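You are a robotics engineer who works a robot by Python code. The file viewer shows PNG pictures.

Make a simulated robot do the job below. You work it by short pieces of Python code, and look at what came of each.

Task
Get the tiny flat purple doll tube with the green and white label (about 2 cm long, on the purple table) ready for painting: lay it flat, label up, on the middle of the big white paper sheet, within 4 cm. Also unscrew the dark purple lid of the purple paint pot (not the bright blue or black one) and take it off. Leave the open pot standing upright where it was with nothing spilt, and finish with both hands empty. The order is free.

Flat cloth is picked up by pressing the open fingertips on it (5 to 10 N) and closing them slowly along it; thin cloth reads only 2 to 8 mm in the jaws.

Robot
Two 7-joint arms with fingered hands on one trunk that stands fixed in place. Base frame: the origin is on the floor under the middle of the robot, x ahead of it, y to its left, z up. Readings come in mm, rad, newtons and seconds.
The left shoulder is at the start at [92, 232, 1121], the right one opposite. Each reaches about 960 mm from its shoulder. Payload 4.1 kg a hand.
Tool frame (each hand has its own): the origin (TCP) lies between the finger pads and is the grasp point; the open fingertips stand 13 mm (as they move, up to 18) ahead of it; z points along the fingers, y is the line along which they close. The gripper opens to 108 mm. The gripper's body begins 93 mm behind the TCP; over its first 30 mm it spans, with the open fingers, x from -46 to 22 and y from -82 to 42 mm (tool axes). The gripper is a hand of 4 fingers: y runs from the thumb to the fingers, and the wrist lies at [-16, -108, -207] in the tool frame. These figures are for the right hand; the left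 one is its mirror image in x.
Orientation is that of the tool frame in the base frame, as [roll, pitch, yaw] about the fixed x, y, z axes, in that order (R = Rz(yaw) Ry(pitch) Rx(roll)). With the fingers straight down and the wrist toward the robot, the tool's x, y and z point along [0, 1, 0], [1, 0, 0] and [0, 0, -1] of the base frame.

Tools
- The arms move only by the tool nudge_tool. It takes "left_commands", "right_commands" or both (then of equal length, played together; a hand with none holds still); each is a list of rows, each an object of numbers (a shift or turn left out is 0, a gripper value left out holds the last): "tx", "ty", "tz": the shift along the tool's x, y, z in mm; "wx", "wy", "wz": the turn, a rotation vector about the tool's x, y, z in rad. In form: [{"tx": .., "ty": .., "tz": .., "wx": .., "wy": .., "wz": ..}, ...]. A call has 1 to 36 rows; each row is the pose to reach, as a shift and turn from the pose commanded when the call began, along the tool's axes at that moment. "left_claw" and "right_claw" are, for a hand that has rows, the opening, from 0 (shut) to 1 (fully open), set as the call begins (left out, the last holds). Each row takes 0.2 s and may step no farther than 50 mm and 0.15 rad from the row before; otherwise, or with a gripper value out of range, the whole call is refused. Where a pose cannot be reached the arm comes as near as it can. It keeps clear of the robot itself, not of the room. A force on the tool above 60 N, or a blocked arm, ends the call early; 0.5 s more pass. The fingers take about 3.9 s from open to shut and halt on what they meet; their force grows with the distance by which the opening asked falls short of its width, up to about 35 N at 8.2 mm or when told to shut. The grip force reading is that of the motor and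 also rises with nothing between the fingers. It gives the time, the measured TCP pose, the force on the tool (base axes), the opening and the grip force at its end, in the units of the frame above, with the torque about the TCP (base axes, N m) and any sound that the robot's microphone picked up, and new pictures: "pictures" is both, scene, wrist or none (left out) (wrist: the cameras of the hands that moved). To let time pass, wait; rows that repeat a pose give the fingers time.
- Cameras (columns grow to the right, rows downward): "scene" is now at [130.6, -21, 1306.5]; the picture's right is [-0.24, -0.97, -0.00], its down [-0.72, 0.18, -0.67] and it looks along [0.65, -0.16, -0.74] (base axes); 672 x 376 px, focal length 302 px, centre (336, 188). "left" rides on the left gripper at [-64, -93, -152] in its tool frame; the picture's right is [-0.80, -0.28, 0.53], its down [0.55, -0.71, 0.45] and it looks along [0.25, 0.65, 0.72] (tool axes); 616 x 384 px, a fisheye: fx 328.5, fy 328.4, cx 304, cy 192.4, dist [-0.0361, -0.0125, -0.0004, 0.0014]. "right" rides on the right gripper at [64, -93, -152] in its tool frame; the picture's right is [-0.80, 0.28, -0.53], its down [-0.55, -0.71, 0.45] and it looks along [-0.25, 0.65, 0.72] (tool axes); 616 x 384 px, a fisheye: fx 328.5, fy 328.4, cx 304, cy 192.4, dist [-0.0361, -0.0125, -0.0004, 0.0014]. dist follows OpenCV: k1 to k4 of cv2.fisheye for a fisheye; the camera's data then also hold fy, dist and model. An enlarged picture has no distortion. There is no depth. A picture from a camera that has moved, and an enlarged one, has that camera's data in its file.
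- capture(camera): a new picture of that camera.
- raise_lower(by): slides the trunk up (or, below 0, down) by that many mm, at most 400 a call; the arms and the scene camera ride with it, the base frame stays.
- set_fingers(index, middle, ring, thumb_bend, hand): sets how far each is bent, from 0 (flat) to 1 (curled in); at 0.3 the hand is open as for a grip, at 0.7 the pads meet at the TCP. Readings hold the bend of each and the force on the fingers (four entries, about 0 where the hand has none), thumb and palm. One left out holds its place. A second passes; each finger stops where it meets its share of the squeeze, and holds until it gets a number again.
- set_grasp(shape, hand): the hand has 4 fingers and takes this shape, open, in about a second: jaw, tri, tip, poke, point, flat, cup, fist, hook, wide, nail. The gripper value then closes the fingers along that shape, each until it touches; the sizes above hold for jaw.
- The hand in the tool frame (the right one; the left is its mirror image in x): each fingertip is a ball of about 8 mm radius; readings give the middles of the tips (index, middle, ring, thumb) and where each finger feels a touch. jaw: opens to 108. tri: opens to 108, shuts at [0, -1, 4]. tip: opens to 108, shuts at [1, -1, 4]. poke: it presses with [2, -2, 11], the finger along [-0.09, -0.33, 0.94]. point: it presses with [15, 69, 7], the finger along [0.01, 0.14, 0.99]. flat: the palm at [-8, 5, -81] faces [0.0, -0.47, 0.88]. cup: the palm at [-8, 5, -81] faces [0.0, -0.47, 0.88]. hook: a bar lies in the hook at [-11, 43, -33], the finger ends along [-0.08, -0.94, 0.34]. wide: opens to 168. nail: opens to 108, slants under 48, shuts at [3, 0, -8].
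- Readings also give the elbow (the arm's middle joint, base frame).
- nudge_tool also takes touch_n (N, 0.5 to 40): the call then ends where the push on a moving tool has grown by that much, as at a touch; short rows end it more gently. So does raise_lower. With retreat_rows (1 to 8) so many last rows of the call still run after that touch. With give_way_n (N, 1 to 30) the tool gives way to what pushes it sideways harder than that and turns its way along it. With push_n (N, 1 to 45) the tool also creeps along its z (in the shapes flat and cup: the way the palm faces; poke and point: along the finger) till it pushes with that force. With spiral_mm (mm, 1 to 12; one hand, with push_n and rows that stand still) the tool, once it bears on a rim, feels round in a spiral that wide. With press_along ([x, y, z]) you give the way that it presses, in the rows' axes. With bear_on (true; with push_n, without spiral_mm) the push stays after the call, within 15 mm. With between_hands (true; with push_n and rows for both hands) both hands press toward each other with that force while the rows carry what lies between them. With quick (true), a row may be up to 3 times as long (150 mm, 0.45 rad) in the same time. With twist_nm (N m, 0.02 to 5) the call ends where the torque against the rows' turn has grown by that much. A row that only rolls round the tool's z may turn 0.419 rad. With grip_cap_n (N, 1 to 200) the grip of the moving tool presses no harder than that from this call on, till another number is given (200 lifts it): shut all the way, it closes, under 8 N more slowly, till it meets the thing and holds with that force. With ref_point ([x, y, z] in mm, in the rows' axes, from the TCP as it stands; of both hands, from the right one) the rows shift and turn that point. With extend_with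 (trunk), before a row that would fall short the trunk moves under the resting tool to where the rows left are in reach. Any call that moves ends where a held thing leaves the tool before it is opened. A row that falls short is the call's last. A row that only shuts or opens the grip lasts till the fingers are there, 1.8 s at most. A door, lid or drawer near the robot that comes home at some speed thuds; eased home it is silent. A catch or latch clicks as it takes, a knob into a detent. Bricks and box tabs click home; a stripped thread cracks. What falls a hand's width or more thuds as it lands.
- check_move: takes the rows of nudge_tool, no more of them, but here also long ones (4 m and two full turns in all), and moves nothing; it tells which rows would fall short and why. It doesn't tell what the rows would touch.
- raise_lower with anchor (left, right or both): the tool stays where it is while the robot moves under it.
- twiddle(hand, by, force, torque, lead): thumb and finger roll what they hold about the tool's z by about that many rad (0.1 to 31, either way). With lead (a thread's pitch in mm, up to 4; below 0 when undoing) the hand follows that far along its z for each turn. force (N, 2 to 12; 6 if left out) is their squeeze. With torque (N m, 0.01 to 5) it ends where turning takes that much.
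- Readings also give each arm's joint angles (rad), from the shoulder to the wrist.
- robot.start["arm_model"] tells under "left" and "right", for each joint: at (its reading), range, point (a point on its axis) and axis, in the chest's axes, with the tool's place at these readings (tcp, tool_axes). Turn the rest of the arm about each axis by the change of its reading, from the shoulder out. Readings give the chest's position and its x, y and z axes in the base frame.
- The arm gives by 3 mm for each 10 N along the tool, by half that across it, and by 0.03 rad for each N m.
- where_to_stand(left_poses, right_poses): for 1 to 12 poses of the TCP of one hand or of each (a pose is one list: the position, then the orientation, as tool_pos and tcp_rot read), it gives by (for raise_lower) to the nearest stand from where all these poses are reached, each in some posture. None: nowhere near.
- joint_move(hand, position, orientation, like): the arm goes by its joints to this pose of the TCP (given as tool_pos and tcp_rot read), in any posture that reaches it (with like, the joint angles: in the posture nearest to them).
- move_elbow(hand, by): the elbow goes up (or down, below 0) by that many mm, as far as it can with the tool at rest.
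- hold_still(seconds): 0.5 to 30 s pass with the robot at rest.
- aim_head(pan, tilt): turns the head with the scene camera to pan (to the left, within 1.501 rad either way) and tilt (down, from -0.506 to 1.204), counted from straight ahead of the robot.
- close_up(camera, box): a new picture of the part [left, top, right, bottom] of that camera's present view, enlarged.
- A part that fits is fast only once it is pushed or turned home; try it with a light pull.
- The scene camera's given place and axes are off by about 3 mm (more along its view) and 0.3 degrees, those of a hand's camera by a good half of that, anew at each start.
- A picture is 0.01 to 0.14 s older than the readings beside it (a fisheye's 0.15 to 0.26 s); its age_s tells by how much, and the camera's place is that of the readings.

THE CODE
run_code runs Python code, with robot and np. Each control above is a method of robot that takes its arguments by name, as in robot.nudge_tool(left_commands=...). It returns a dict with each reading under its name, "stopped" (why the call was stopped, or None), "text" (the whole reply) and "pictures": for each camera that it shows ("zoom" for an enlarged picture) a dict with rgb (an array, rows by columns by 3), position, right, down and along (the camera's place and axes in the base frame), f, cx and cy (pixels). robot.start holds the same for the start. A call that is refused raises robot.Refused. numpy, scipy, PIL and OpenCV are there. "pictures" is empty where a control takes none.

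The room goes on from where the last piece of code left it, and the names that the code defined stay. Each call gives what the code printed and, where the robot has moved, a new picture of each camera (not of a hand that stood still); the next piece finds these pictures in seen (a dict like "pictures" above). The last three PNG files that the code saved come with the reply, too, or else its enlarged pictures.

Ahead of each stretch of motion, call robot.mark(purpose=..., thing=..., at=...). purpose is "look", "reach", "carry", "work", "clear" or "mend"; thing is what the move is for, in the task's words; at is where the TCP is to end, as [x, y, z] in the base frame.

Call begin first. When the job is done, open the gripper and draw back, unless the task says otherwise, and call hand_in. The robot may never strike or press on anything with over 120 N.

Request:
begin()

```text
The code runs in /workdir/runs/start0.
t: 0.0
left_tool_pos: [608.7, 3.8, 1056.1]
left_tcp_rot: [-3.139, -0.003, 1.571]
left_contact_force: [0.9, 0.4, -0.2]
left_torque: [-0.04, -0.01, 0.01]
left_width: 107.7
left_gripper_force: 0.1
left_shape: jaw
left_bend: [0.3, 0.3, 0.3, 0.3]
left_finger forces: [0.1, 0.0, 0.0, 0.0, 0.0, 0.0]
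left_fingertips: [[-8.6, 61.2, 4.4], [10.1, 61.7, 4.5], [27.6, 61.6, -0.8], [6.8, -60.9, 1.9]]
left_joint angles: [1.693, 0.74, -1.075, 1.677, -1.934, 1.627, -1.89]
left_elbow: [444.0, 348.5, 1219.4]
right_tool_pos: [408.5, -463.2, 969.7]
right_tcp_rot: [-3.141, -0.003, 1.572]
right_contact_force: [-0.4, -0.2, -0.1]
right_torque: [0.01, 0.01, 0.0]
right_width: 107.9
right_gripper_force: 0.1
right_shape: jaw
right_bend: [0.3, 0.3, 0.3, 0.3]
right_finger forces: [0.1, 0.1, 0.0, 0.0, 0.1, 0.1]
right_fingertips: [[8.8, 61.5, 3.3], [-9.7, 61.6, 3.9], [-27.2, 62.3, 0.3], [-6.6, -61.3, 1.9]]
right_joint angles: [0.262, 2.536, -0.96, 2.414, 0.204, -0.016, 1.925]
right_elbow: [37.5, -480.7, 1394.7]
trunk travel left (down, up): [-605.0, 335.0]
chest position: [3.5, -1.8, 1096.6]
chest axes: [[1.0, 0.0, -0.0031], [0.0, 1.0, 0.0014], [0.0031, -0.0014, 1.0]]
head pan, tilt: [-0.246, 0.836]
at 0 s; pictures: scene, right, left
```

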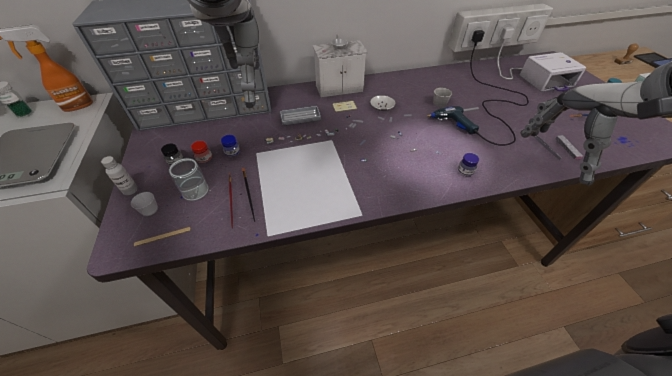

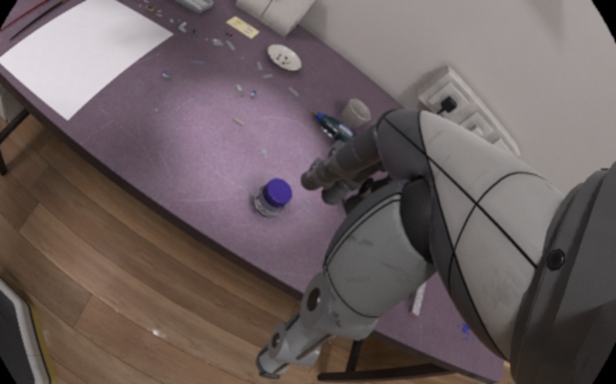

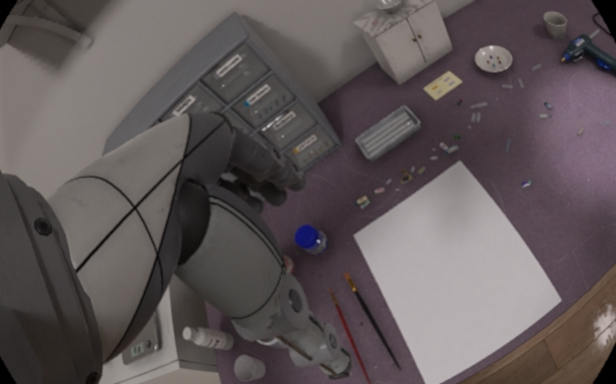

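```python
from PIL import Image
import cv2, os, json
print(robot.start.keys())
print({k:(v if k!='rgb' else v.shape) for k,v in robot.start['pictures']['scene'].items()})
print({k:(v if k!='rgb' else v.shape) for k,v in robot.start['pictures']['right'].items()})
print(robot.start['arm_model'])
z1=robot.close_up(camera='scene',box=[255,110,367,173])
z2=robot.close_up(camera='scene',box=[335,105,447,168])
z3=robot.close_up(camera='scene',box=[413,130,525,193])
print(z1['text']); print({k:(v if k!='rgb' else v.shape) for k,v in z1['pictures']['zoom'].items()})
```

```text
dict_keys(['stopped', 'text', 't', 'left_tool_pos', 'left_tcp_rot', 'left_contact_force', 'left_torque', 'left_width', 'left_gripper_force', 'left_shape', 'left_bend', 'left_finger forces', 'left_fingertips', 'left_joint angles', 'left_elbow', 'right_tool_pos', 'right_tcp_rot', 'right_contact_force', 'right_torque', 'right_width', 'right_gripper_force', 'right_shape', 'right_bend', 'right_finger forces', 'right_fingertips', 'right_joint angles', 'right_elbow', 'trunk travel left (down, up)', 'chest position', 'chest axes', 'head pan, tilt', 'pictures', 'arm_model'])
{'position': array([ 130.6,  -21. , 1306.5]), 'right': array([-2.431e-01, -9.700e-01, -6.000e-04]), 'down': array([-0.7216,  0.1812, -0.6682]), 'along': array([ 0.6482, -0.162 , -0.744 ]), 'f': 301.5, 'cx': 336.0, 'cy': 188.0, 'age_s': 0.052, 'rgb': (376, 672, 3)}
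{'position': array([ 316.7, -398.8, 1121.3]), 'right': array([ 0.2834, -0.7987,  0.5308]), 'down': array([-0.7069, -0.5481, -0.4472]), 'along': array([ 0.6481, -0.2484, -0.72  ]), 'f': 328.5, 'cx': 304.0, 'cy': 192.4, 'fy': 328.4, 'dist': array([-0.0361, -0.0125, -0.0004,  0.0014]), 'model': 'fisheye', 'age_s': 0.191, 'rgb': (384, 616, 3)}
{'left': {'at': [1.69262, 0.74002, -1.07512, 1.67813, -1.93295, 1.62595, -1.88932], 'range': [[-1.15192, 2.96706], [-0.40143, 2.56563], [-2.56563, 2.56563], [0.03491, 2.51327], [-2.86234, 2.86234], [-2.00713, 2.00713], [-3.00197, 3.00197]], 'point': [[66.6, 167.2, 0.3], [88.1, 233.6, 23.6], [191.1, 276.6, 50.4], [441.5, 348.3, 121.1], [493.5, 256.8, 154.1], [492.6, 23.5, 169.4], [525.9, 23.5, 125.7]], 'axis': [[0.0009, -0.9557, -0.2942], [-0.1245, -0.292, 0.9483], [-0.8973, -0.3747, -0.2332], [0.3109, -0.1616, -0.9366], [-0.2154, 0.9478, -0.235], [0.7555, 0.3143, 0.5749], [-0.606, 0.0014, 0.7955]], 'slides': [False, False, False, False, False, False, False], 'tcp': [601.9, 7.0, -36.9], 'tool_axes': [[0.0, 1.0, -0.0017], [1.0, 0.0, 0.0052], [0.0052, -0.0017, -1.0]]}, 'right': {'at': [0.26162, 2.53561, -0.96011, 2.41292, 0.20403, -0.01588, 1.92475], 'range': [[-1.15192, 2.96706], [-0.40143, 2.56563], [-2.56563, 2.56563], [0.03491, 2.51327], [-2.86234, 2.86234], [-2.00713, 2.00713], [-3.00197, 3.00197]], 'point': [[66.6, -164.2, 0.7], [72.2, -237.5, 1.6], [53.6, -303.5, 93.7], [32.9, -477.2, 299.2], [110.0, -502.5, 224.6], [293.6, -476.9, 82.3], [327.0, -476.9, 38.5]], 'axis': [[-0.0009, -0.9549, 0.2968], [-0.9652, -0.0768, -0.2501], [-0.1621, -0.5747, 0.8021], [0.673, 0.5301, 0.5158], [0.6015, 0.0136, -0.7988], [0.7463, 0.3474, 0.5678], [0.6059, -0.0013, -0.7955]], 'slides': [False, False, False, False, False, False, False], 'tcp': [402.9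, -461.0, -124.1], 'tool_axes': [[0.0001, 1.0, -0.0015], [1.0, -0.0001, 0.0051], [0.0051, -0.0015, -1.0]]}}
5.97 times; it has an f, cx and cy of its own
{'position': array([ 130.6,  -21. , 1306.5]), 'right': array([-2.431e-01, -9.700e-01, -6.000e-04]), 'down': array([-0.7216,  0.1812, -0.6682]), 'along': array([ 0.6482, -0.162 , -0.744 ]), 'f': 1799.3, 'cx': 485.2, 'cy': 465.5, 'age_s': 0.052, 'rgb': (376, 672, 3)}
at 0 s; pictures: 002_zoom.png, 003_zoom.png, 004_zoom.png
```

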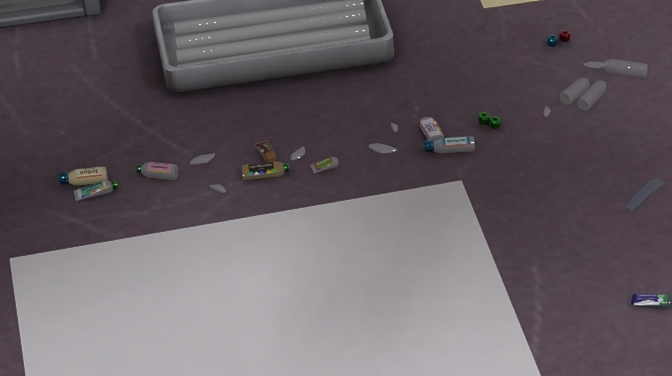

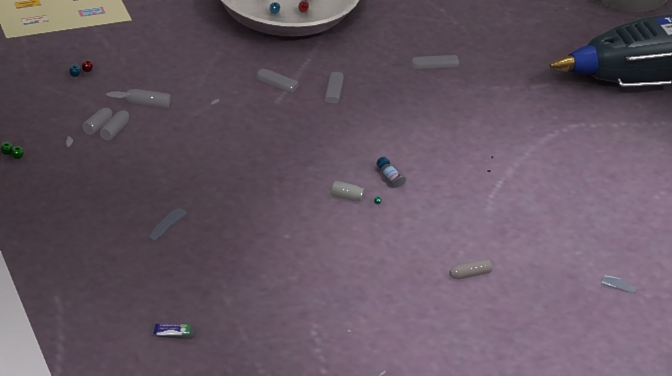

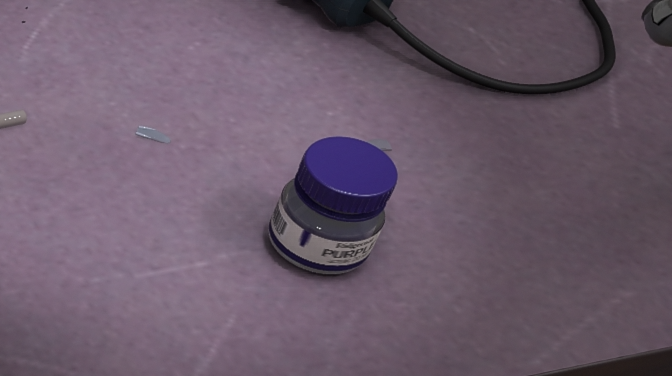

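```python
from scipy.spatial.transform import Rotation as Rot
def ray(p,u,v):
    if p.get('model')=='fisheye':
        K=np.array([[p['f'],0,p['cx']],[0,p.get('fy',p['f']),p['cy']],[0,0,1.]])
        x,y=cv2.fisheye.undistortPoints(np.array([[[u,v]]],float),K,np.array(p['dist'],float))[0,0]
    else:
        x=(u-p['cx'])/p['f']; y=(v-p['cy'])/p['f']
    d=x*np.array(p['right'])+y*np.array(p['down'])+np.array(p['along'])
    return np.array(p['position'],float), d/np.linalg.norm(d)
def onz(p,u,v,z):
    o,d=ray(p,u,v); return o+d*(z-o[2])/d[2]
def tri(*rs):
    A=np.zeros((3,3));b=np.zeros(3)
    for o,d in rs:
        M=np.eye(3)-np.outer(d,d);A+=M;b+=M@o
    X=np.linalg.solve(A,b)
    return X,[float(np.linalg.norm(np.cross(X-o,d))) for o,d in rs]
def proj(p,X):
    X=np.atleast_2d(np.array(X,float))-np.array(p['position'])
    c=np.stack([X@np.array(p['right']),X@np.array(p['down']),X@np.array(p['along'])],1)
    if p.get('model')=='fisheye':
        r=np.hypot(c[:,0],c[:,1]);th=np.arctan2(r,c[:,2]);k=p['dist']
        td=th*(1+k[0]*th**2+k[1]*th**4+k[2]*th**6+k[3]*th**8)
        return np.stack([p['cx']+p['f']*td*c[:,0]/r,p['cy']+p['fy']*td*c[:,1]/r],1)
    return np.stack([p['cx']+p['f']*c[:,0]/c[:,2],p['cy']+p['f']*c[:,1]/c[:,2]],1)
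def zoom(cam,u,v,w=112):
    h=w*(376/672 if cam=='scene' else 384/616)
    return robot.close_up(camera=cam,box=[int(u-w/2),int(v-h/2),int(u+w/2),int(v+h/2)])['pictures']['zoom']
np.set_printoptions(precision=3,suppress=True,linewidth=150)
za=zoom('left',526,184,103)
zb=zoom('right',166,75,103)
zc=zoom('right',274,197,103)
for z in (za,zb,zc): print({k:(v if k!='rgb' else v.shape) for k,v in z.items()})
```

```text
{'position': array([ 516. ,  -60.2, 1209.4]), 'right': array([-0.284, -0.797, -0.532]), 'down': array([-0.706,  0.55 , -0.447]), 'along': array([ 0.649,  0.248, -0.719]), 'f': 1033.6, 'cx': -596.4, 'cy': 347.7, 'age_s': 0.174, 'rgb': (616, 616, 3)}
{'position': array([ 316.7, -398.8, 1121.3]), 'right': array([ 0.283, -0.799,  0.531]), 'down': array([-0.707, -0.548, -0.447]), 'along': array([ 0.648, -0.248, -0.72 ]), 'f': 1337.3, 'cx': 989.3, 'cy': 882.9, 'age_s': 0.191, 'rgb': (616, 616, 3)}
{'position': array([ 316.7, -398.8, 1121.3]), 'right': array([ 0.283, -0.799,  0.531]), 'down': array([-0.707, -0.548, -0.447]), 'along': array([ 0.648, -0.248, -0.72 ]), 'f': 1917.6, 'cx': 492.4, 'cy': 283.0, 'age_s': 0.191, 'rgb': (616, 616, 3)}
at 0 s; pictures: 005_zoom.png, 006_zoom.png, 007_zoom.png
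```

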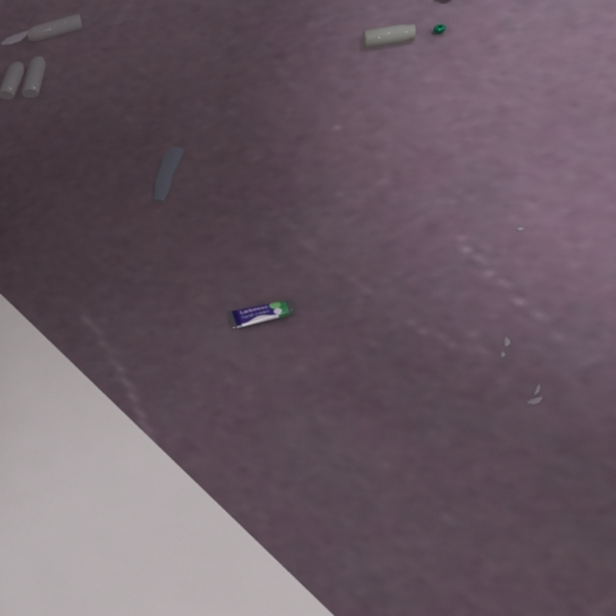

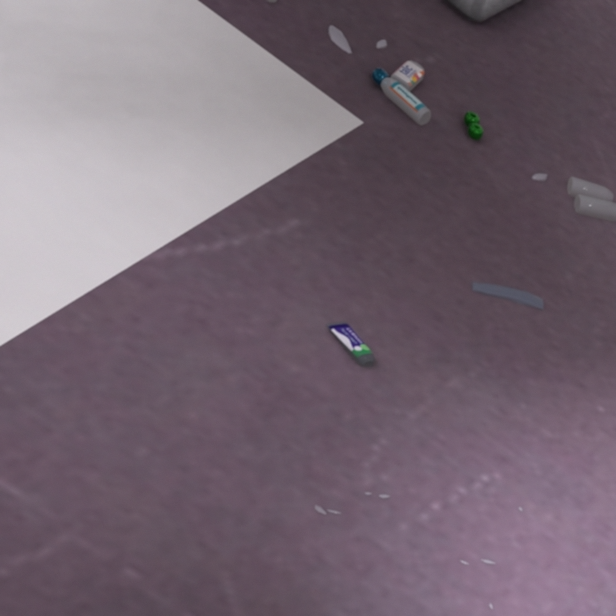

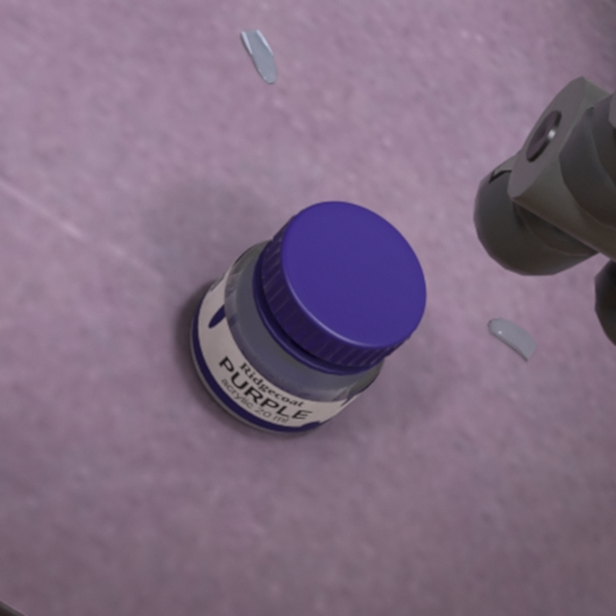

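```python
S0=robot.start['pictures']
s1=z1['pictures']['zoom'];s2=z2['pictures']['zoom'];s3=z3['pictures']['zoom']
print('paper corner',tri(ray(s1,461.5,181),ray(zb,363.5,122.5),ray(S0['left'],460,161)))
print('tube',tri(ray(s2,173,329.5),ray(za,262,314),ray(zb,351,343)))
print('green bead',tri(ray(s2,378,200),ray(za,439,29)))
print('sliver',tri(ray(s2,168,223),ray(za,168,173),ray(zb,508,294)))
print('sliver2',tri(ray(s3,152,134),ray(zc,260,56)))
print('lid top',tri(ray(s3,350,167.5),ray(zc,353,274)))
def save(p,name,box=None,s=1):
    im=Image.fromarray(p['rgb'] if isinstance(p,dict) else p)
    if box: im=im.crop(box)
    im=im.resize((int(im.width*s),int(im.height*s)),Image.BICUBIC); im.save(name)
save(za,'a.png',(212,274,312,354),8)
save(zb,'b.png',(302,304,402,384),8)
save(s2,'c.png',(123,290,223,370),8)
```

```text
paper corner (array([ 793.27 , -172.029,  751.747]), [3.5597820665148765, 1.1078179256949754, 3.257921858291393])
tube (array([ 688.937, -234.463,  753.74 ]), [3.3574011132252766, 2.6308704235634464, 1.5557654187536702])
green bead (array([ 756.323, -360.169,  750.693]), [3.162520245398823, 3.1625202453988877])
sliver (array([ 761.152, -254.287,  753.164]), [3.865237792613897, 2.98819840419369, 1.6457008738772374])
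sliver2 (array([ 664.445, -441.87 ,  758.713]), [1.4419674554357196, 1.4419674554354658])
lid top (array([ 583.305, -477.911,  802.817]), [0.793706522171156, 0.7937065221711825])
at 0 s; pictures: a.png, b.png, c.png
```

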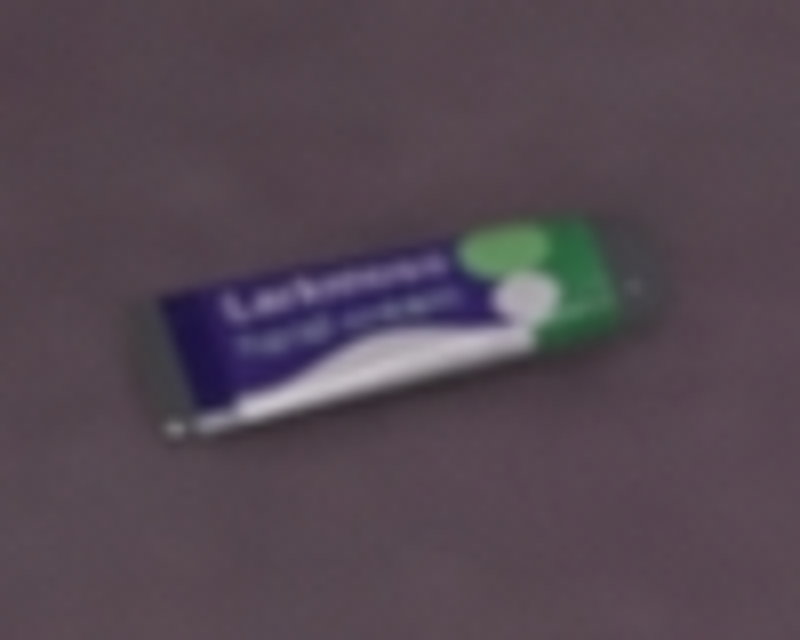

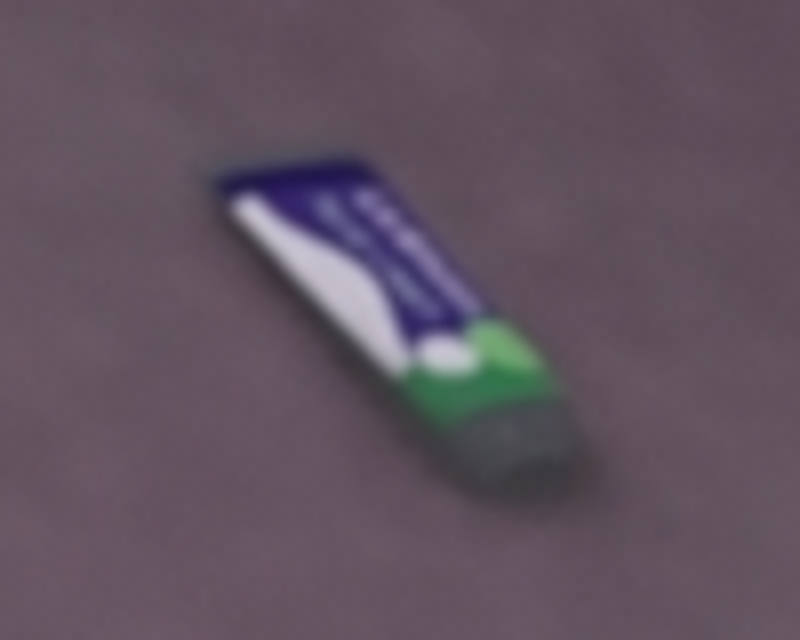

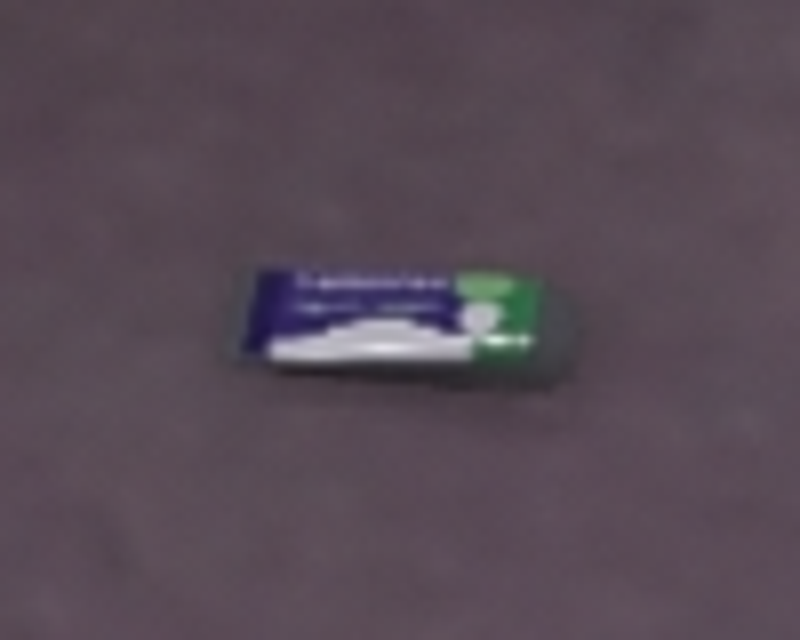

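```python
def c(box,s,u,v): return box[0]+u/s-0.5, box[1]+v/s-0.5
ba=(212,274);bb=(302,304);bc=(123,290)
for n,p,b,pts in (('L',za,ba,[(122,300),(165,445),(620,213),(665,320)]),('R',zb,bb,[(345,143),(185,165),(595,460),(475,490)]),('S',s2,bc,[(235,262),(215,362),(575,280),(565,385)])):
    P=np.array([onz(p,*c(b,8,*q),zz) for q,zz in zip(pts,(752,752,753,753))])
    a=P[:2].mean(0);bq=P[2:].mean(0)
    print(n,P,'len',np.linalg.norm(a-bq),'w',np.linalg.norm(P[0]-P[1]),np.linalg.norm(P[2]-P[3]),'head',np.degrees(np.arctan2(*(a-bq)[[1,0]])),P.mean(0))
# label corners
for nm,qa,qb,qc in (('c1',(160,295),(362,155),(255,266)),('c2',(198,432),(208,182),(238,362)),('c3',(588,214),(563,393),(542,272)),('c4',(622,328),(436,428),(533,360)),('white dot',(527,297),(449,355),(481,317))):
    print(nm,tri(ray(za,*c(ba,8,*qa)),ray(zb,*c(bb,8,*qb))),tri(ray(za,*c(ba,8,*qa)),ray(zb,*c(bb,8,*qb)),ray(s2,*c(bc,8,*qc))))
pc=[(256.5,153),(332,140),(362,215.5),(267.5,236)]
P=np.array([onz(S0['scene'],*q,751) for q in pc]);print(P,P.mean(0),[np.linalg.norm(P[i]-P[i-1]) for i in range(4)])
pl=[(353,235.5),(460,161),(561,300)]
P2=np.array([onz(S0['left'],*q,751) for q in pl]);print(P2,(P2[0]+P2[2])/2,[np.linalg.norm(P2[i]-P2[i-1]) for i in (1,2)])
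save(s3,'a.png',(252,120,412,290),5)
save(zc,'b.png',(170,180,450,450),3)
zl=zoom('scene',200,155,112)
save(zl,'c.png')
```

```text
L [[ 697.534 -224.941  752.   ]
 [ 690.274 -221.195  752.   ]
 [ 689.006 -241.954  753.   ]
 [ 683.525 -239.508  753.   ]] len 19.269664213516595 w 8.16957269896908 6.001531407788959 head 66.61347730817836 [ 690.085 -231.899  752.5  ]
R [[ 695.464 -226.932  752.   ]
 [ 688.617 -223.83   752.   ]
 [ 687.347 -243.876  753.   ]
 [ 681.604 -241.845  753.   ]] len 19.07272142236695 w 7.517529426236757 6.091463289811045 head 66.59619462857785 [ 688.258 -234.121  752.5  ]
S [[ 700.123 -230.779  752.   ]
 [ 692.472 -227.244  752.   ]
 [ 692.982 -248.588  753.   ]
 [ 684.87  -245.358  753.   ]] len 19.44114846660486 w 8.427300453183012 8.73177496221857 head 67.68605007049167 [ 692.612 -237.992  752.5  ]
c1 (array([ 697.514, -226.881,  750.092]), [0.07564745669073449, 0.07564745669075]) (array([ 696.108, -228.211,  753.271]), [2.337251650352509, 1.392581386709927, 2.9840844605511405])
c2 (array([ 691.155, -223.642,  749.322]), [0.10296336810882077, 0.10296336810869047]) (array([ 689.682, -225.086,  752.538]), [2.5448147688510847, 1.1897844298069196, 3.0731921636868047])
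c3 (array([ 689.632, -240.956,  753.04 ]), [0.06962150209770807, 0.06962150209785932]) (array([ 688.226, -242.272,  756.407]), [2.467178331211592, 1.5017220529708801, 3.1951628374655816])
c4 (array([ 684.536, -238.425,  751.86 ]), [0.06748248845928398, 0.0674824884590904]) (array([ 683.028, -239.887,  755.197]), [2.6079089354051836, 1.4069268147990253, 3.2784203332112365])
white dot (array([ 687.871, -236.637,  752.52 ]), [0.04299281987593741, 0.0429928198760376]) (array([ 686.416, -238.035,  755.801]), [2.561918460393489, 1.3065094669250008, 3.177850856676024])
[[ 794.316   39.643  751.   ]
 [ 798.221 -176.059  751.   ]
 [ 518.014 -179.108  751.   ]
 [ 515.125   35.99   751.   ]] [656.419 -69.883 751.   ] [np.float64(279.21569024875595), np.float64(215.73728762247524), np.float64(280.22374721152926), np.float64(215.1179298824003)]
[[ 789.083   47.077  751.   ]
 [ 793.292 -168.858  751.   ]
 [ 516.931 -175.609  751.   ]] [653.007 -64.266 751.   ] [np.float64(215.97650316899305), np.float64(276.4439432309813)]
at 0 s; pictures: a.png, b.png, c.png
```

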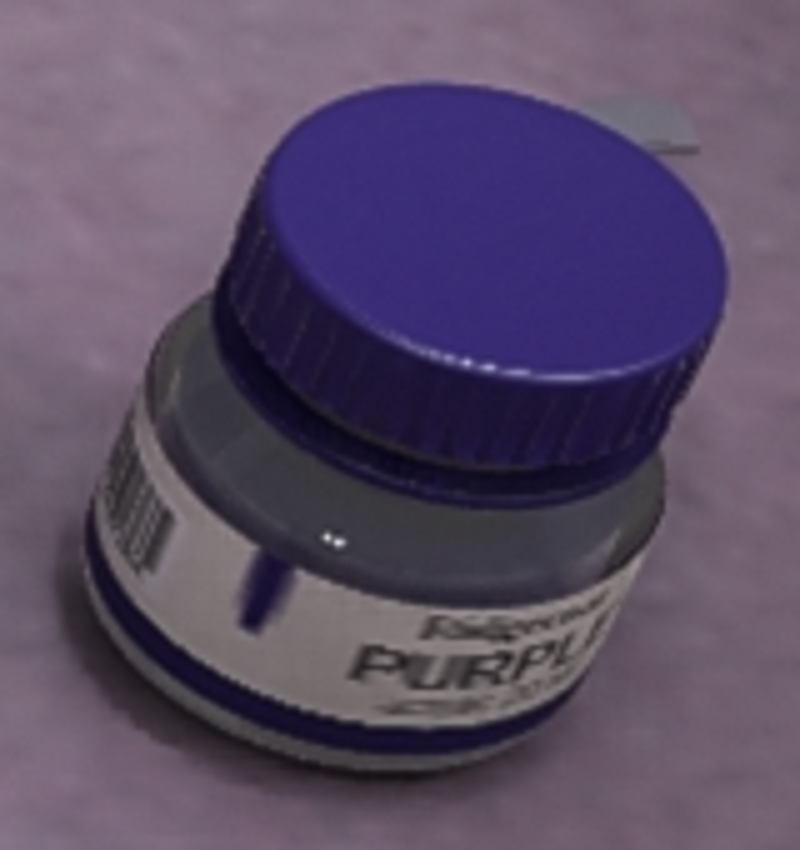

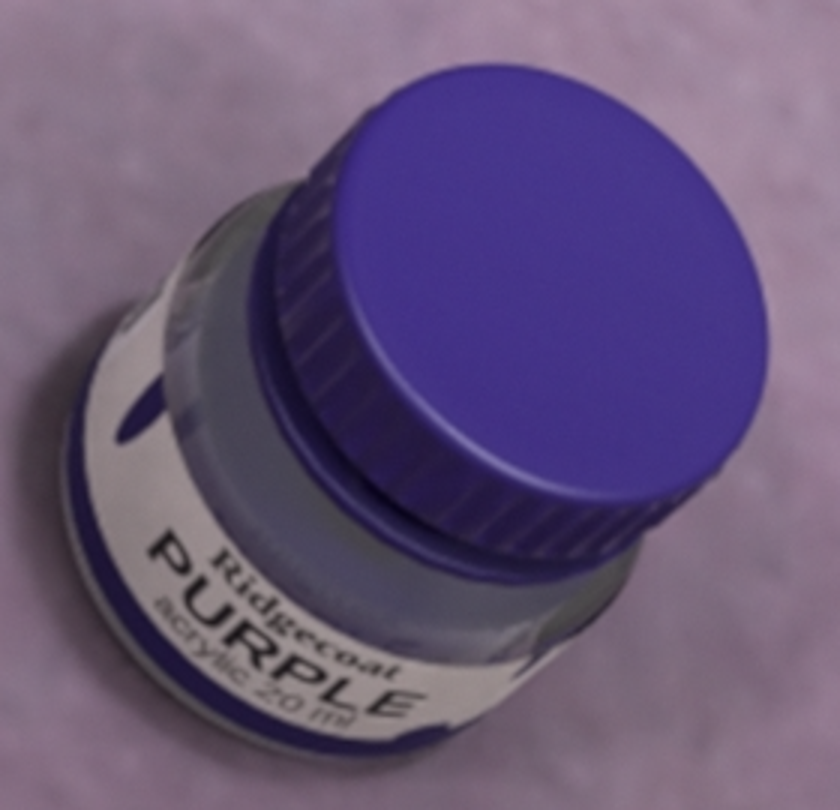

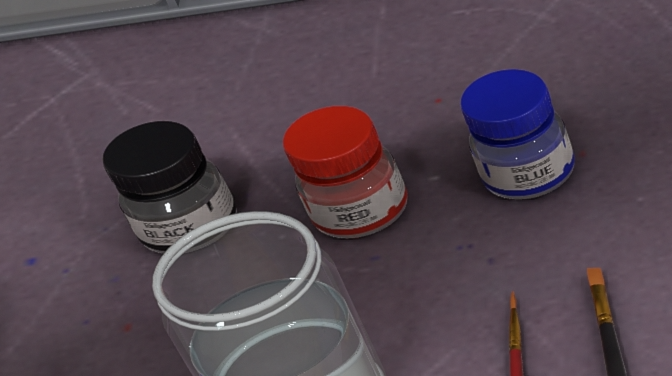

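```python
from scipy.optimize import least_squares
def circ(cx,cy,z,r,n=360):
    t=np.linspace(0,2*np.pi,n);return np.stack([cx+r*np.cos(t),cy+r*np.sin(t),np.full(n,z)],1)
R_pts={'top':[(490,64),(600,95),(700,180),(768,330),(735,450),(620,505),(480,470),(380,370),(335,240),(380,108)],
 'lidbot':[(274,265),(290,360),(370,480),(480,548),(560,563),(620,553)],
 'ring':[(250,300),(280,410),(370,515),(480,572),(570,581)],
 'labtop':[(166,330),(175,430),(240,530),(330,605),(430,653),(520,662)],
 'labbot':[(68,470),(100,590),(180,685),(280,742),(380,757)]}
S_pts={'top':[(430,82),(560,105),(680,180),(727,280),(670,362),(540,380),(400,345),(300,275),(265,195),(320,108)],
 'lidbot':[(230,310),(290,380),(400,442),(520,467),(610,455)],
 'ring':[(215,330),(270,415),(380,478),(520,508),(620,490)],
 'labtop':[(150,440),(220,520),(310,572),(420,602),(520,607),(600,585)],
 'labbot':[(88,550),(130,635),(230,710),(350,750),(450,748)]}
def fitpot(p,b,s,pts,zb):
    keys=list(pts)
    def res(x):
        cx,cy,rl,rb,rr,zt,zlb,zr,zlt=x
        m={'top':(zt,rl-0.4),'lidbot':(zlb,rl),'ring':(zr,rr),'labtop':(zlt,rb),'labbot':(zb,rb)}
        o=[]
        for k in keys:
            for q in pts[k]:
                X=onz(p,*c(b,s,*q),m[k][0]);o.append(np.hypot(X[0]-cx,X[1]-cy)-m[k][1])
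        return o
    r=least_squares(res,[585,-478,19,22,18,800,788,783,772]);return r.x,np.std(r.fun)
print('cx,cy,rlid,rbody,rring,ztop,zlidbot,zring,zlabtop')
for zb_ in (752,754):
    print(fitpot(zc,(170,180),3,R_pts,zb_))
    print(fitpot(s3,(252,120),5,S_pts,zb_))
```

```text
cx,cy,rlid,rbody,rring,ztop,zlidbot,zring,zlabtop
(array([ 592.149, -480.907,   19.126,   22.545,   20.166,  791.254,  782.449,  780.621,  771.104]), np.float64(0.242003498094843))
(array([ 594.47 , -488.391,   19.123,   21.815,   19.774,  792.739,  783.557,  779.742,  769.384]), np.float64(0.2538648352858361))
(array([ 590.658, -480.462,   19.024,   22.423,   20.057,  793.041,  784.288,  782.466,  773.   ]), np.float64(0.2405847593528762))
(array([ 592.796, -486.705,   19.056,   21.736,   19.703,  794.592,  785.445,  781.642,  771.321]), np.float64(0.25290737994611534))
at 0 s; pictures: none, as the robot has not moved
```

```python
h1=zoom('scene',585,125,174)
h1=robot.close_up(camera='scene',box=[500,50,672,200])['pictures']['zoom']
h2=robot.close_up(camera='scene',box=[170,0,290,120])['pictures']['zoom']
save(h1,'a.png',s=2);save(h2,'b.png',s=2)
AM=robot.start['arm_model']
def rpy2R(r): return Rot.from_euler('xyz',r).as_matrix()
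def R2rpy(R): return Rot.from_matrix(R).as_euler('xyz')
def fk(side,q,chest,cax=np.eye(3),pts=False):
    m=AM[side];R=np.eye(3);t=np.zeros(3);P=[]
    for i in range(7):
        p=np.array(m['point'][i]);a=np.array(m['axis'][i]);a=a/np.linalg.norm(a)
        P.append(R@p+t)
        Ri=Rot.from_rotvec(a*(q[i]-m['at'][i])).as_matrix()
        t=t+R@(p-Ri@p);R=R@Ri
    C=np.array(cax).T
    X=C@(R@np.array(m['tcp'])+t)+chest;Rt=C@R@np.array(m['tool_axes']).T
    if pts: return X,Rt,[C@p+chest for p in P]
    return X,Rt
st=robot.start
for s in ('left','right'):
    print(fk(s,st[s+'_joint angles'],np.array(st['chest position']),st['chest axes'],True))
print([x for x in dir(robot) if not x.startswith('_')])
```

```text
(array([ 605.791,    5.601, 1058.167]), array([[-0.001,  1.   ,  0.003],
       [ 1.   ,  0.001,  0.001],
       [ 0.001,  0.003, -1.   ]]), [array([  70.101,  165.4  , 1096.928]), array([  91.672,  231.765, 1120.262]), array([ 194.751,  274.713, 1146.84 ]), array([ 445.354,  346.282, 1216.957]), array([ 497.531,  254.798, 1249.721]), array([ 496.928,   21.479, 1264.749]), array([ 530.131,   21.623, 1220.975])])
(array([ 405.864, -462.143,  970.653]), array([[-0.   ,  1.   ,  0.002],
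       [ 1.   ,  0.   ,  0.   ],
       [ 0.   ,  0.002, -1.   ]]), [array([  70.102, -166.001, 1096.864]), array([  75.713, -239.302, 1097.646]), array([  57.363, -305.396, 1189.729]), array([  37.225, -479.305, 1395.109]), array([ 114.101, -504.425, 1320.217]), array([ 297.226, -478.455, 1177.371]), array([ 330.487, -478.363, 1133.465])])
['Refused', 'start']
at 0 s; pictures: a.png, b.png
```

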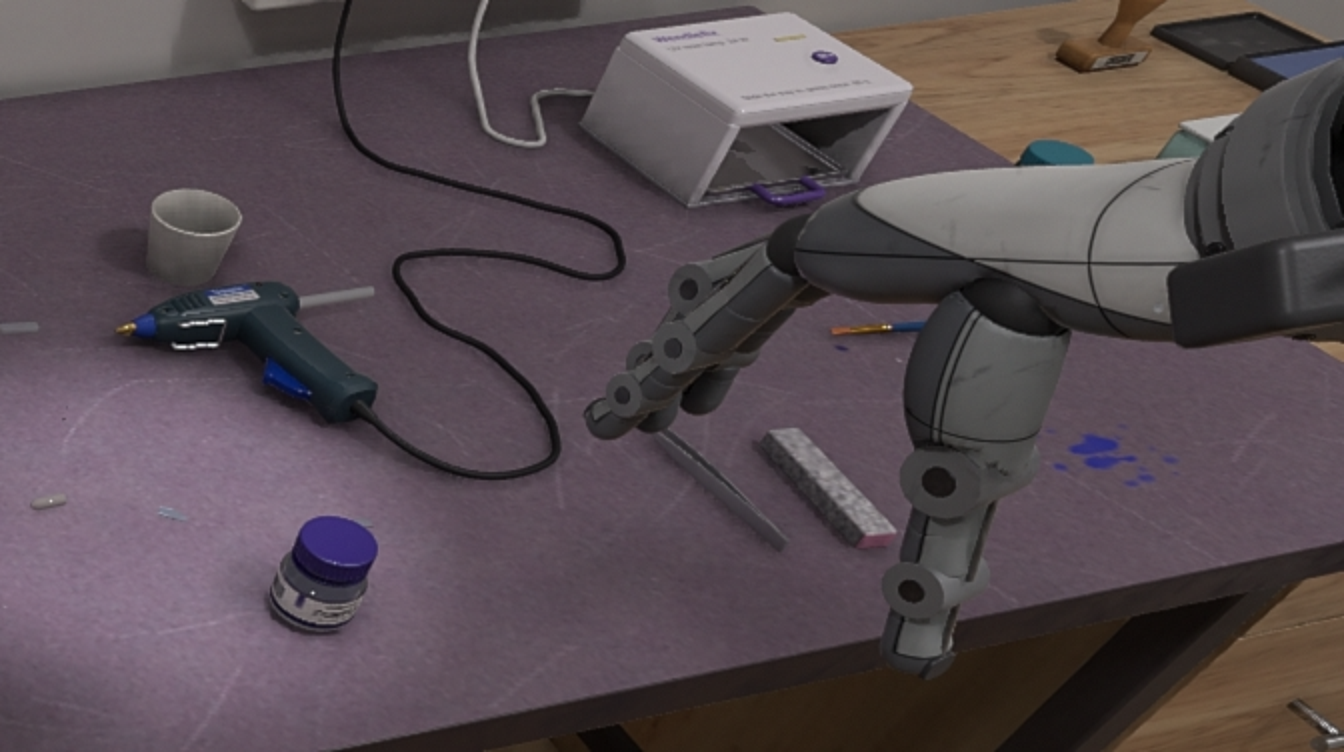

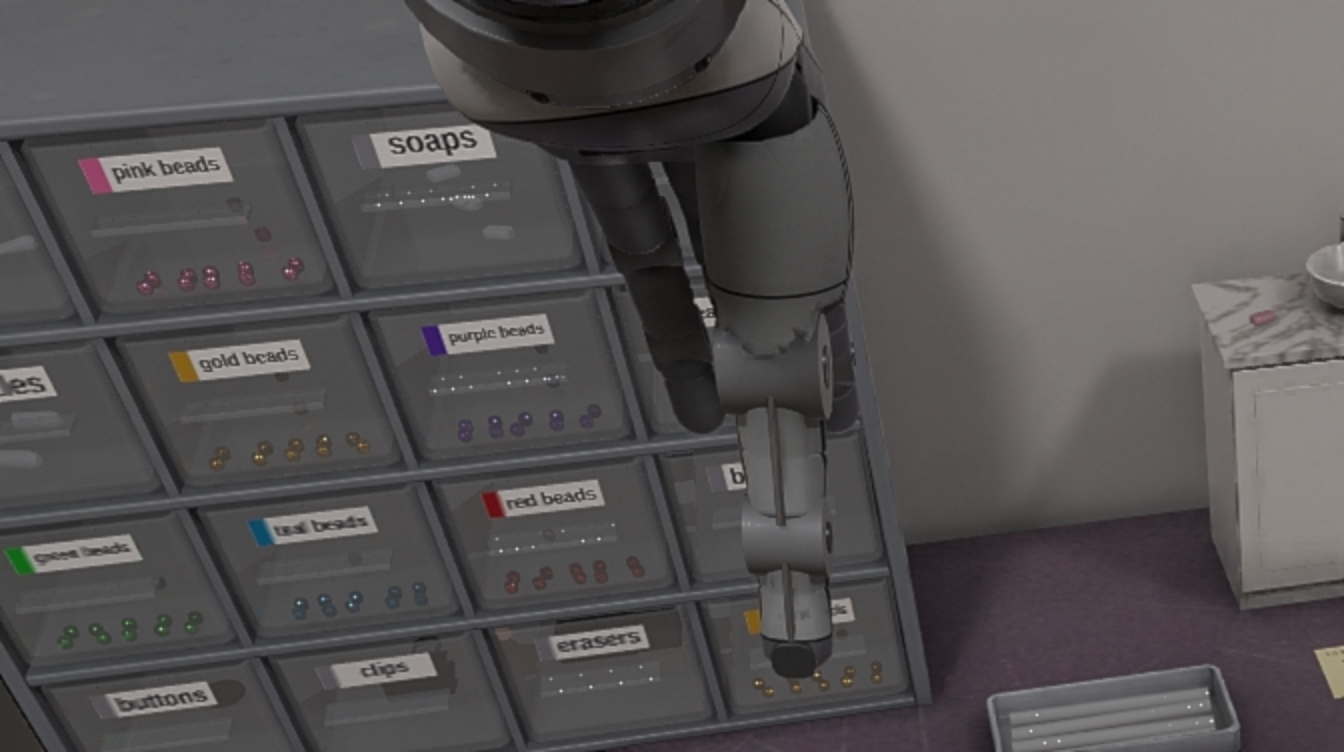

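```python
save(S0['right'],'a.png',(200,80,616,384),3)
print({k:(v if k!='rgb' else v.shape) for k,v in h1.items()})
Rr=rpy2R(st['right_tcp_rot']);Pr=np.array(st['right_tool_pos'])
im=np.array(Image.fromarray(h1['rgb']).resize((1344,752)))
for t in st['right_fingertips']+[[0,0,0],[64,-93,-152],[-16,-108,-207],[-8,5,-81]]:
    u=proj(h1,Pr+Rr@np.array(t))[0]*2;cv2.circle(im,(int(u[0]),int(u[1])),5,(255,0,0),2)
save(im,'b.png')
```

```text
{'position': array([ 130.6,  -21. , 1306.5]), 'right': array([-0.243, -0.97 , -0.001]), 'down': array([-0.722,  0.181, -0.668]), 'along': array([ 0.648, -0.162, -0.744]), 'f': 755.7, 'cx': -170.2, 'cy': 345.9, 'age_s': 0.052, 'rgb': (376, 672, 3)}
at 0 s; pictures: a.png, b.png
```

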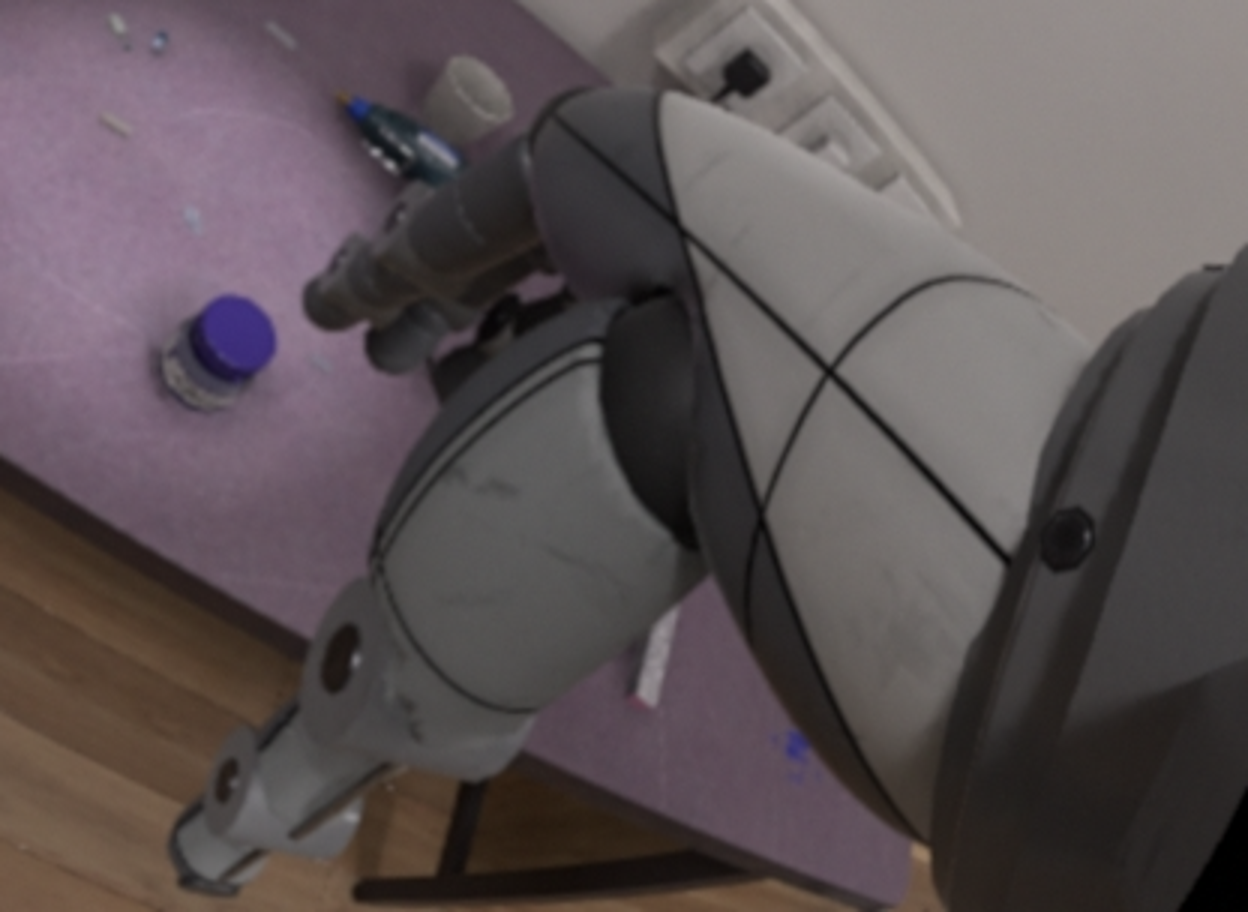

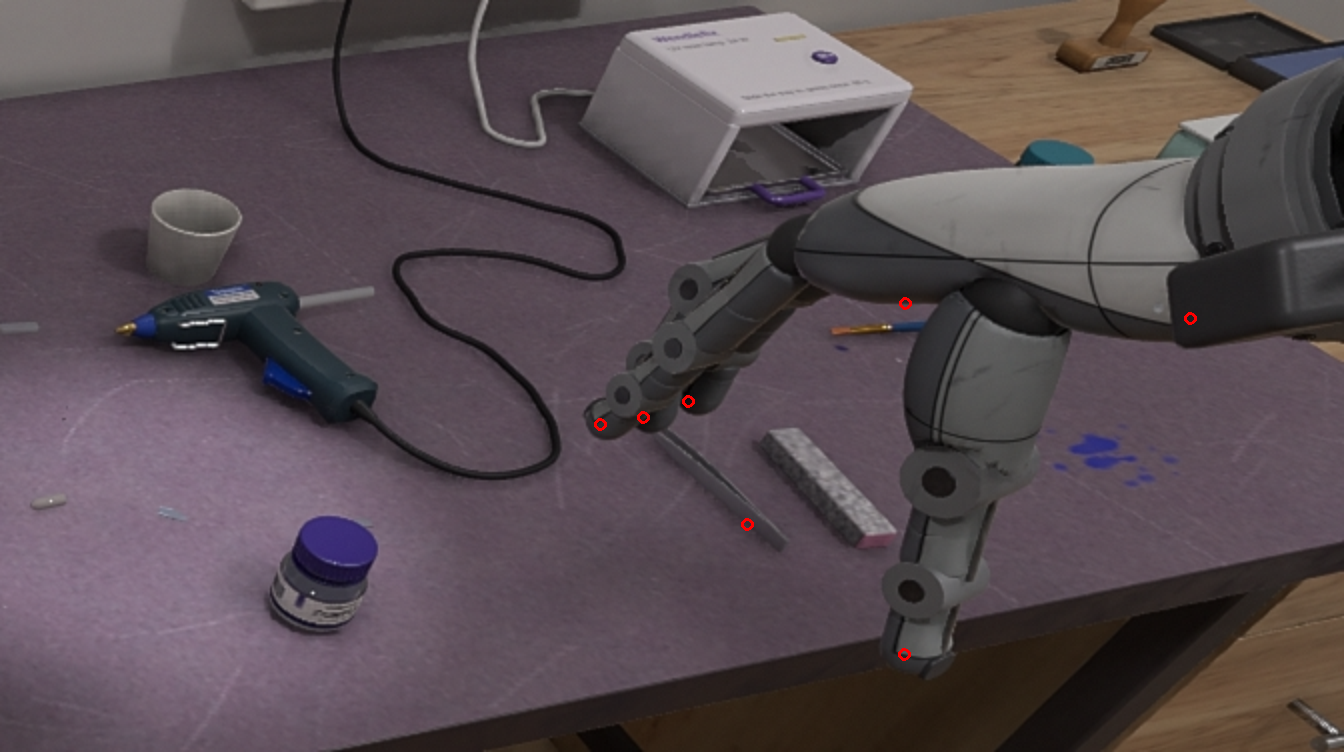

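```python
b=(200,80)
for nm,qs,qr in (('itip',(607,420),(330,300)),('iDIP',(622,396),(340,260)),('iPIP',(673,347),(398,215)),('iMCP',(800,250),(553,112)),('ttip',(918,652),(210,858)),('tIP',(909,591),(227,778)),('tMCP',(938,482),(340,657)),('cross',(1090,266),(830,372)),('cross2',(972,260),(680,228))):
    X,e=tri(ray(h1,(qs[0]-12)/2,(qs[1]+3)/2),ray(S0['right'],*c(b,3,*qr)));print(nm,Rr.T@(X-Pr),e[0])
print('table edge',[onz(S0['scene'],*q,751)[:2] for q in ((200,255),(362,226),(500,195),(600,173))])
def ik(side,X,R,q0,chest,w=0.02):
    rg=np.array(AM[side]['range']);q0=np.clip(q0,rg[:,0]+1e-3,rg[:,1]-1e-3)
    def f(q):
        x,r=fk(side,q,chest)
        return np.r_[(x-X)/100,Rot.from_matrix(r@R.T).as_rotvec(),w*(q-q0)]
    r=least_squares(f,q0,bounds=(rg[:,0],rg[:,1]));return r.x,np.linalg.norm(r.fun[:3])*100,np.linalg.norm(r.fun[3:6])
Rz=lambda d:Rot.from_euler('z',d,degrees=True).as_matrix()
Rx=lambda d:Rot.from_euler('x',d,degrees=True).as_matrix()
Ry=lambda d:Rot.from_euler('y',d,degrees=True).as_matrix()
RD=np.array([[0,1,0],[1,0,0],[0,0,-1.]]).T
def pose(X,R): return [float(v) for v in list(X)+list(R2rpy(R))]
def hold(psi,a,idx_down=False,roll=0):
    z=np.array([np.cos(np.radians(a)),0,-np.sin(np.radians(a))]);y=np.array([0,-1. if idx_down else 1.,0]);x=np.cross(y,z)
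    return Rz(psi)@np.stack([x,y,z],1)@Rz(roll)
print(robot.where_to_stand(left_poses=[pose([689,-233,755],Rz(-23.4)@RD),pose([653,-65,755],Rz(-23.4)@RD)])['text'])
for psi,a,d,ro in ((-88,45,0,0),(-85,30,0,0),(-85,25,0,22),(-85,25,0,-22),(-70,25,0,22),(-60,25,0,22),(-25,28,1,0),(-10,15,1,0),(0,15,1,0),(-40,28,1,0)):
    r=robot.where_to_stand(left_poses=[pose([592,-481,763],hold(psi,a,d,ro))]);print(psi,a,d,ro,r['text'])
```

```text
itip [10.342 61.745  3.675] 0.8117461798647262
iDIP [ 17.514  56.087 -12.975] 0.32635921342584207
iPIP [ 19.309  47.094 -39.645] 0.4705695641230831
iMCP [ 22.982  24.049 -90.079] 0.703217738168505
ttip [ -4.511 -63.229  -0.241] 0.4084600862775981
tIP [  6.778 -54.865 -21.198] 0.09309751899609169
tMCP [ 14.4   -45.464 -57.061] 0.15938057019384927
cross [  19.509  -43.591 -125.987] 0.5654310952604571
cross2 [  22.216  -19.846 -113.333] 0.7637150417918218
table edge [array([502.608, 175.626]), array([ 490.275, -170.434]), array([ 495.562, -522.094]), array([ 498.629, -817.892])]
by: -100.0
-88 45 0 0 by: None
-85 30 0 0 by: None
-85 25 0 22 by: -300.0
-85 25 0 -22 by: None
-70 25 0 22 by: None
-60 25 0 22 by: None
-25 28 1 0 by: None
-10 15 1 0 by: None
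0 15 1 0 by: None
-40 28 1 0 by: None
at 0 s; pictures: scene
```

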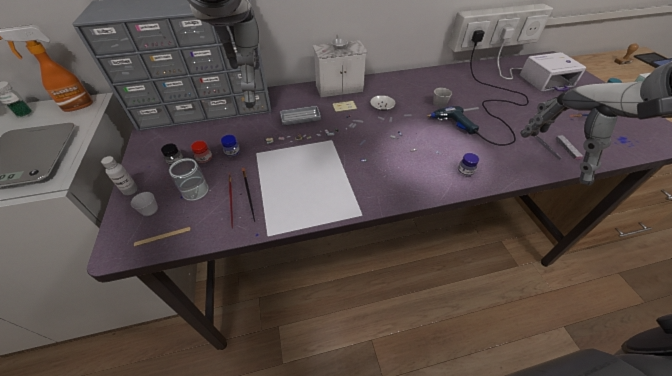

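```python
import time
t0=time.time()
ch0=np.array(st['chest position'])
qL0=np.array(st['left_joint angles']);qR0=np.array(st['right_joint angles'])
for ro in (0,22):
  for a in (15,25,35,45):
    row=[]
    for psi in (-110,-100,-90,-80,-70):
        best=min((ik('left',np.array([592,-481,763.]),hold(psi,a,0,ro),q0,ch0+[0,0,-250],0.003) for q0 in (qL0,np.array([1.5,0,-1.3,.6,0,0,0]))),key=lambda r:r[1]+100*r[2])
        r=robot.where_to_stand(left_poses=[pose([592,-481,763],hold(psi,a,0,ro))])
        row.append((psi,round(best[1],1),r['by']))
    print(ro,a,row,time.time()-t0)
print(ik('left',np.array([592,-481,763.]),hold(-85,25,0,22),np.array([1.5,0,-1.3,.6,0,0,0]),ch0+[0,0,-250],0.003))
```

```text
0 15 [(-110, np.float64(0.0), -300.0), (-100, np.float64(0.0), -300.0), (-90, np.float64(0.0), -300.0), (-80, np.float64(0.0), -300.0), (-70, np.float64(0.0), None)] 1.50722074508667
0 25 [(-110, np.float64(0.0), -200.0), (-100, np.float64(0.0), -200.0), (-90, np.float64(0.0), -200.0), (-80, np.float64(0.0), None), (-70, np.float64(0.0), None)] 3.2600009441375732
0 35 [(-110, np.float64(0.0), None), (-100, np.float64(0.0), None), (-90, np.float64(0.0), None), (-80, np.float64(0.0), None), (-70, np.float64(0.0), None)] 4.8863091468811035
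0 45 [(-110, np.float64(0.0), None), (-100, np.float64(0.0), None), (-90, np.float64(0.0), None), (-80, np.float64(0.0), None), (-70, np.float64(0.0), None)] 6.365467071533203
22 15 [(-110, np.float64(0.0), -300.0), (-100, np.float64(0.0), -300.0), (-90, np.float64(0.0), -300.0), (-80, np.float64(0.0), None), (-70, np.float64(0.0), None)] 7.461750268936157
22 25 [(-110, np.float64(0.0), -300.0), (-100, np.float64(0.0), -300.0), (-90, np.float64(0.0), -300.0), (-80, np.float64(0.0), -300.0), (-70, np.float64(0.0), None)] 8.73365044593811
22 35 [(-110, np.float64(0.0), -300.0), (-100, np.float64(0.0), -200.0), (-90, np.float64(0.0), -200.0), (-80, np.float64(0.0), None), (-70, np.float64(0.0), None)] 10.420779705047607
22 45 [(-110, np.float64(0.0), None), (-100, np.float64(0.0), None), (-90, np.float64(0.0), None), (-80, np.float64(0.0), None), (-70, np.float64(0.0), None)] 12.323669910430908
(array([ 1.133, -0.401, -0.848,  1.039, -0.174, -0.608,  1.862]), np.float64(0.0008039973162096792), np.float64(4.342805713751075e-05))
at 0 s; pictures: scene
```

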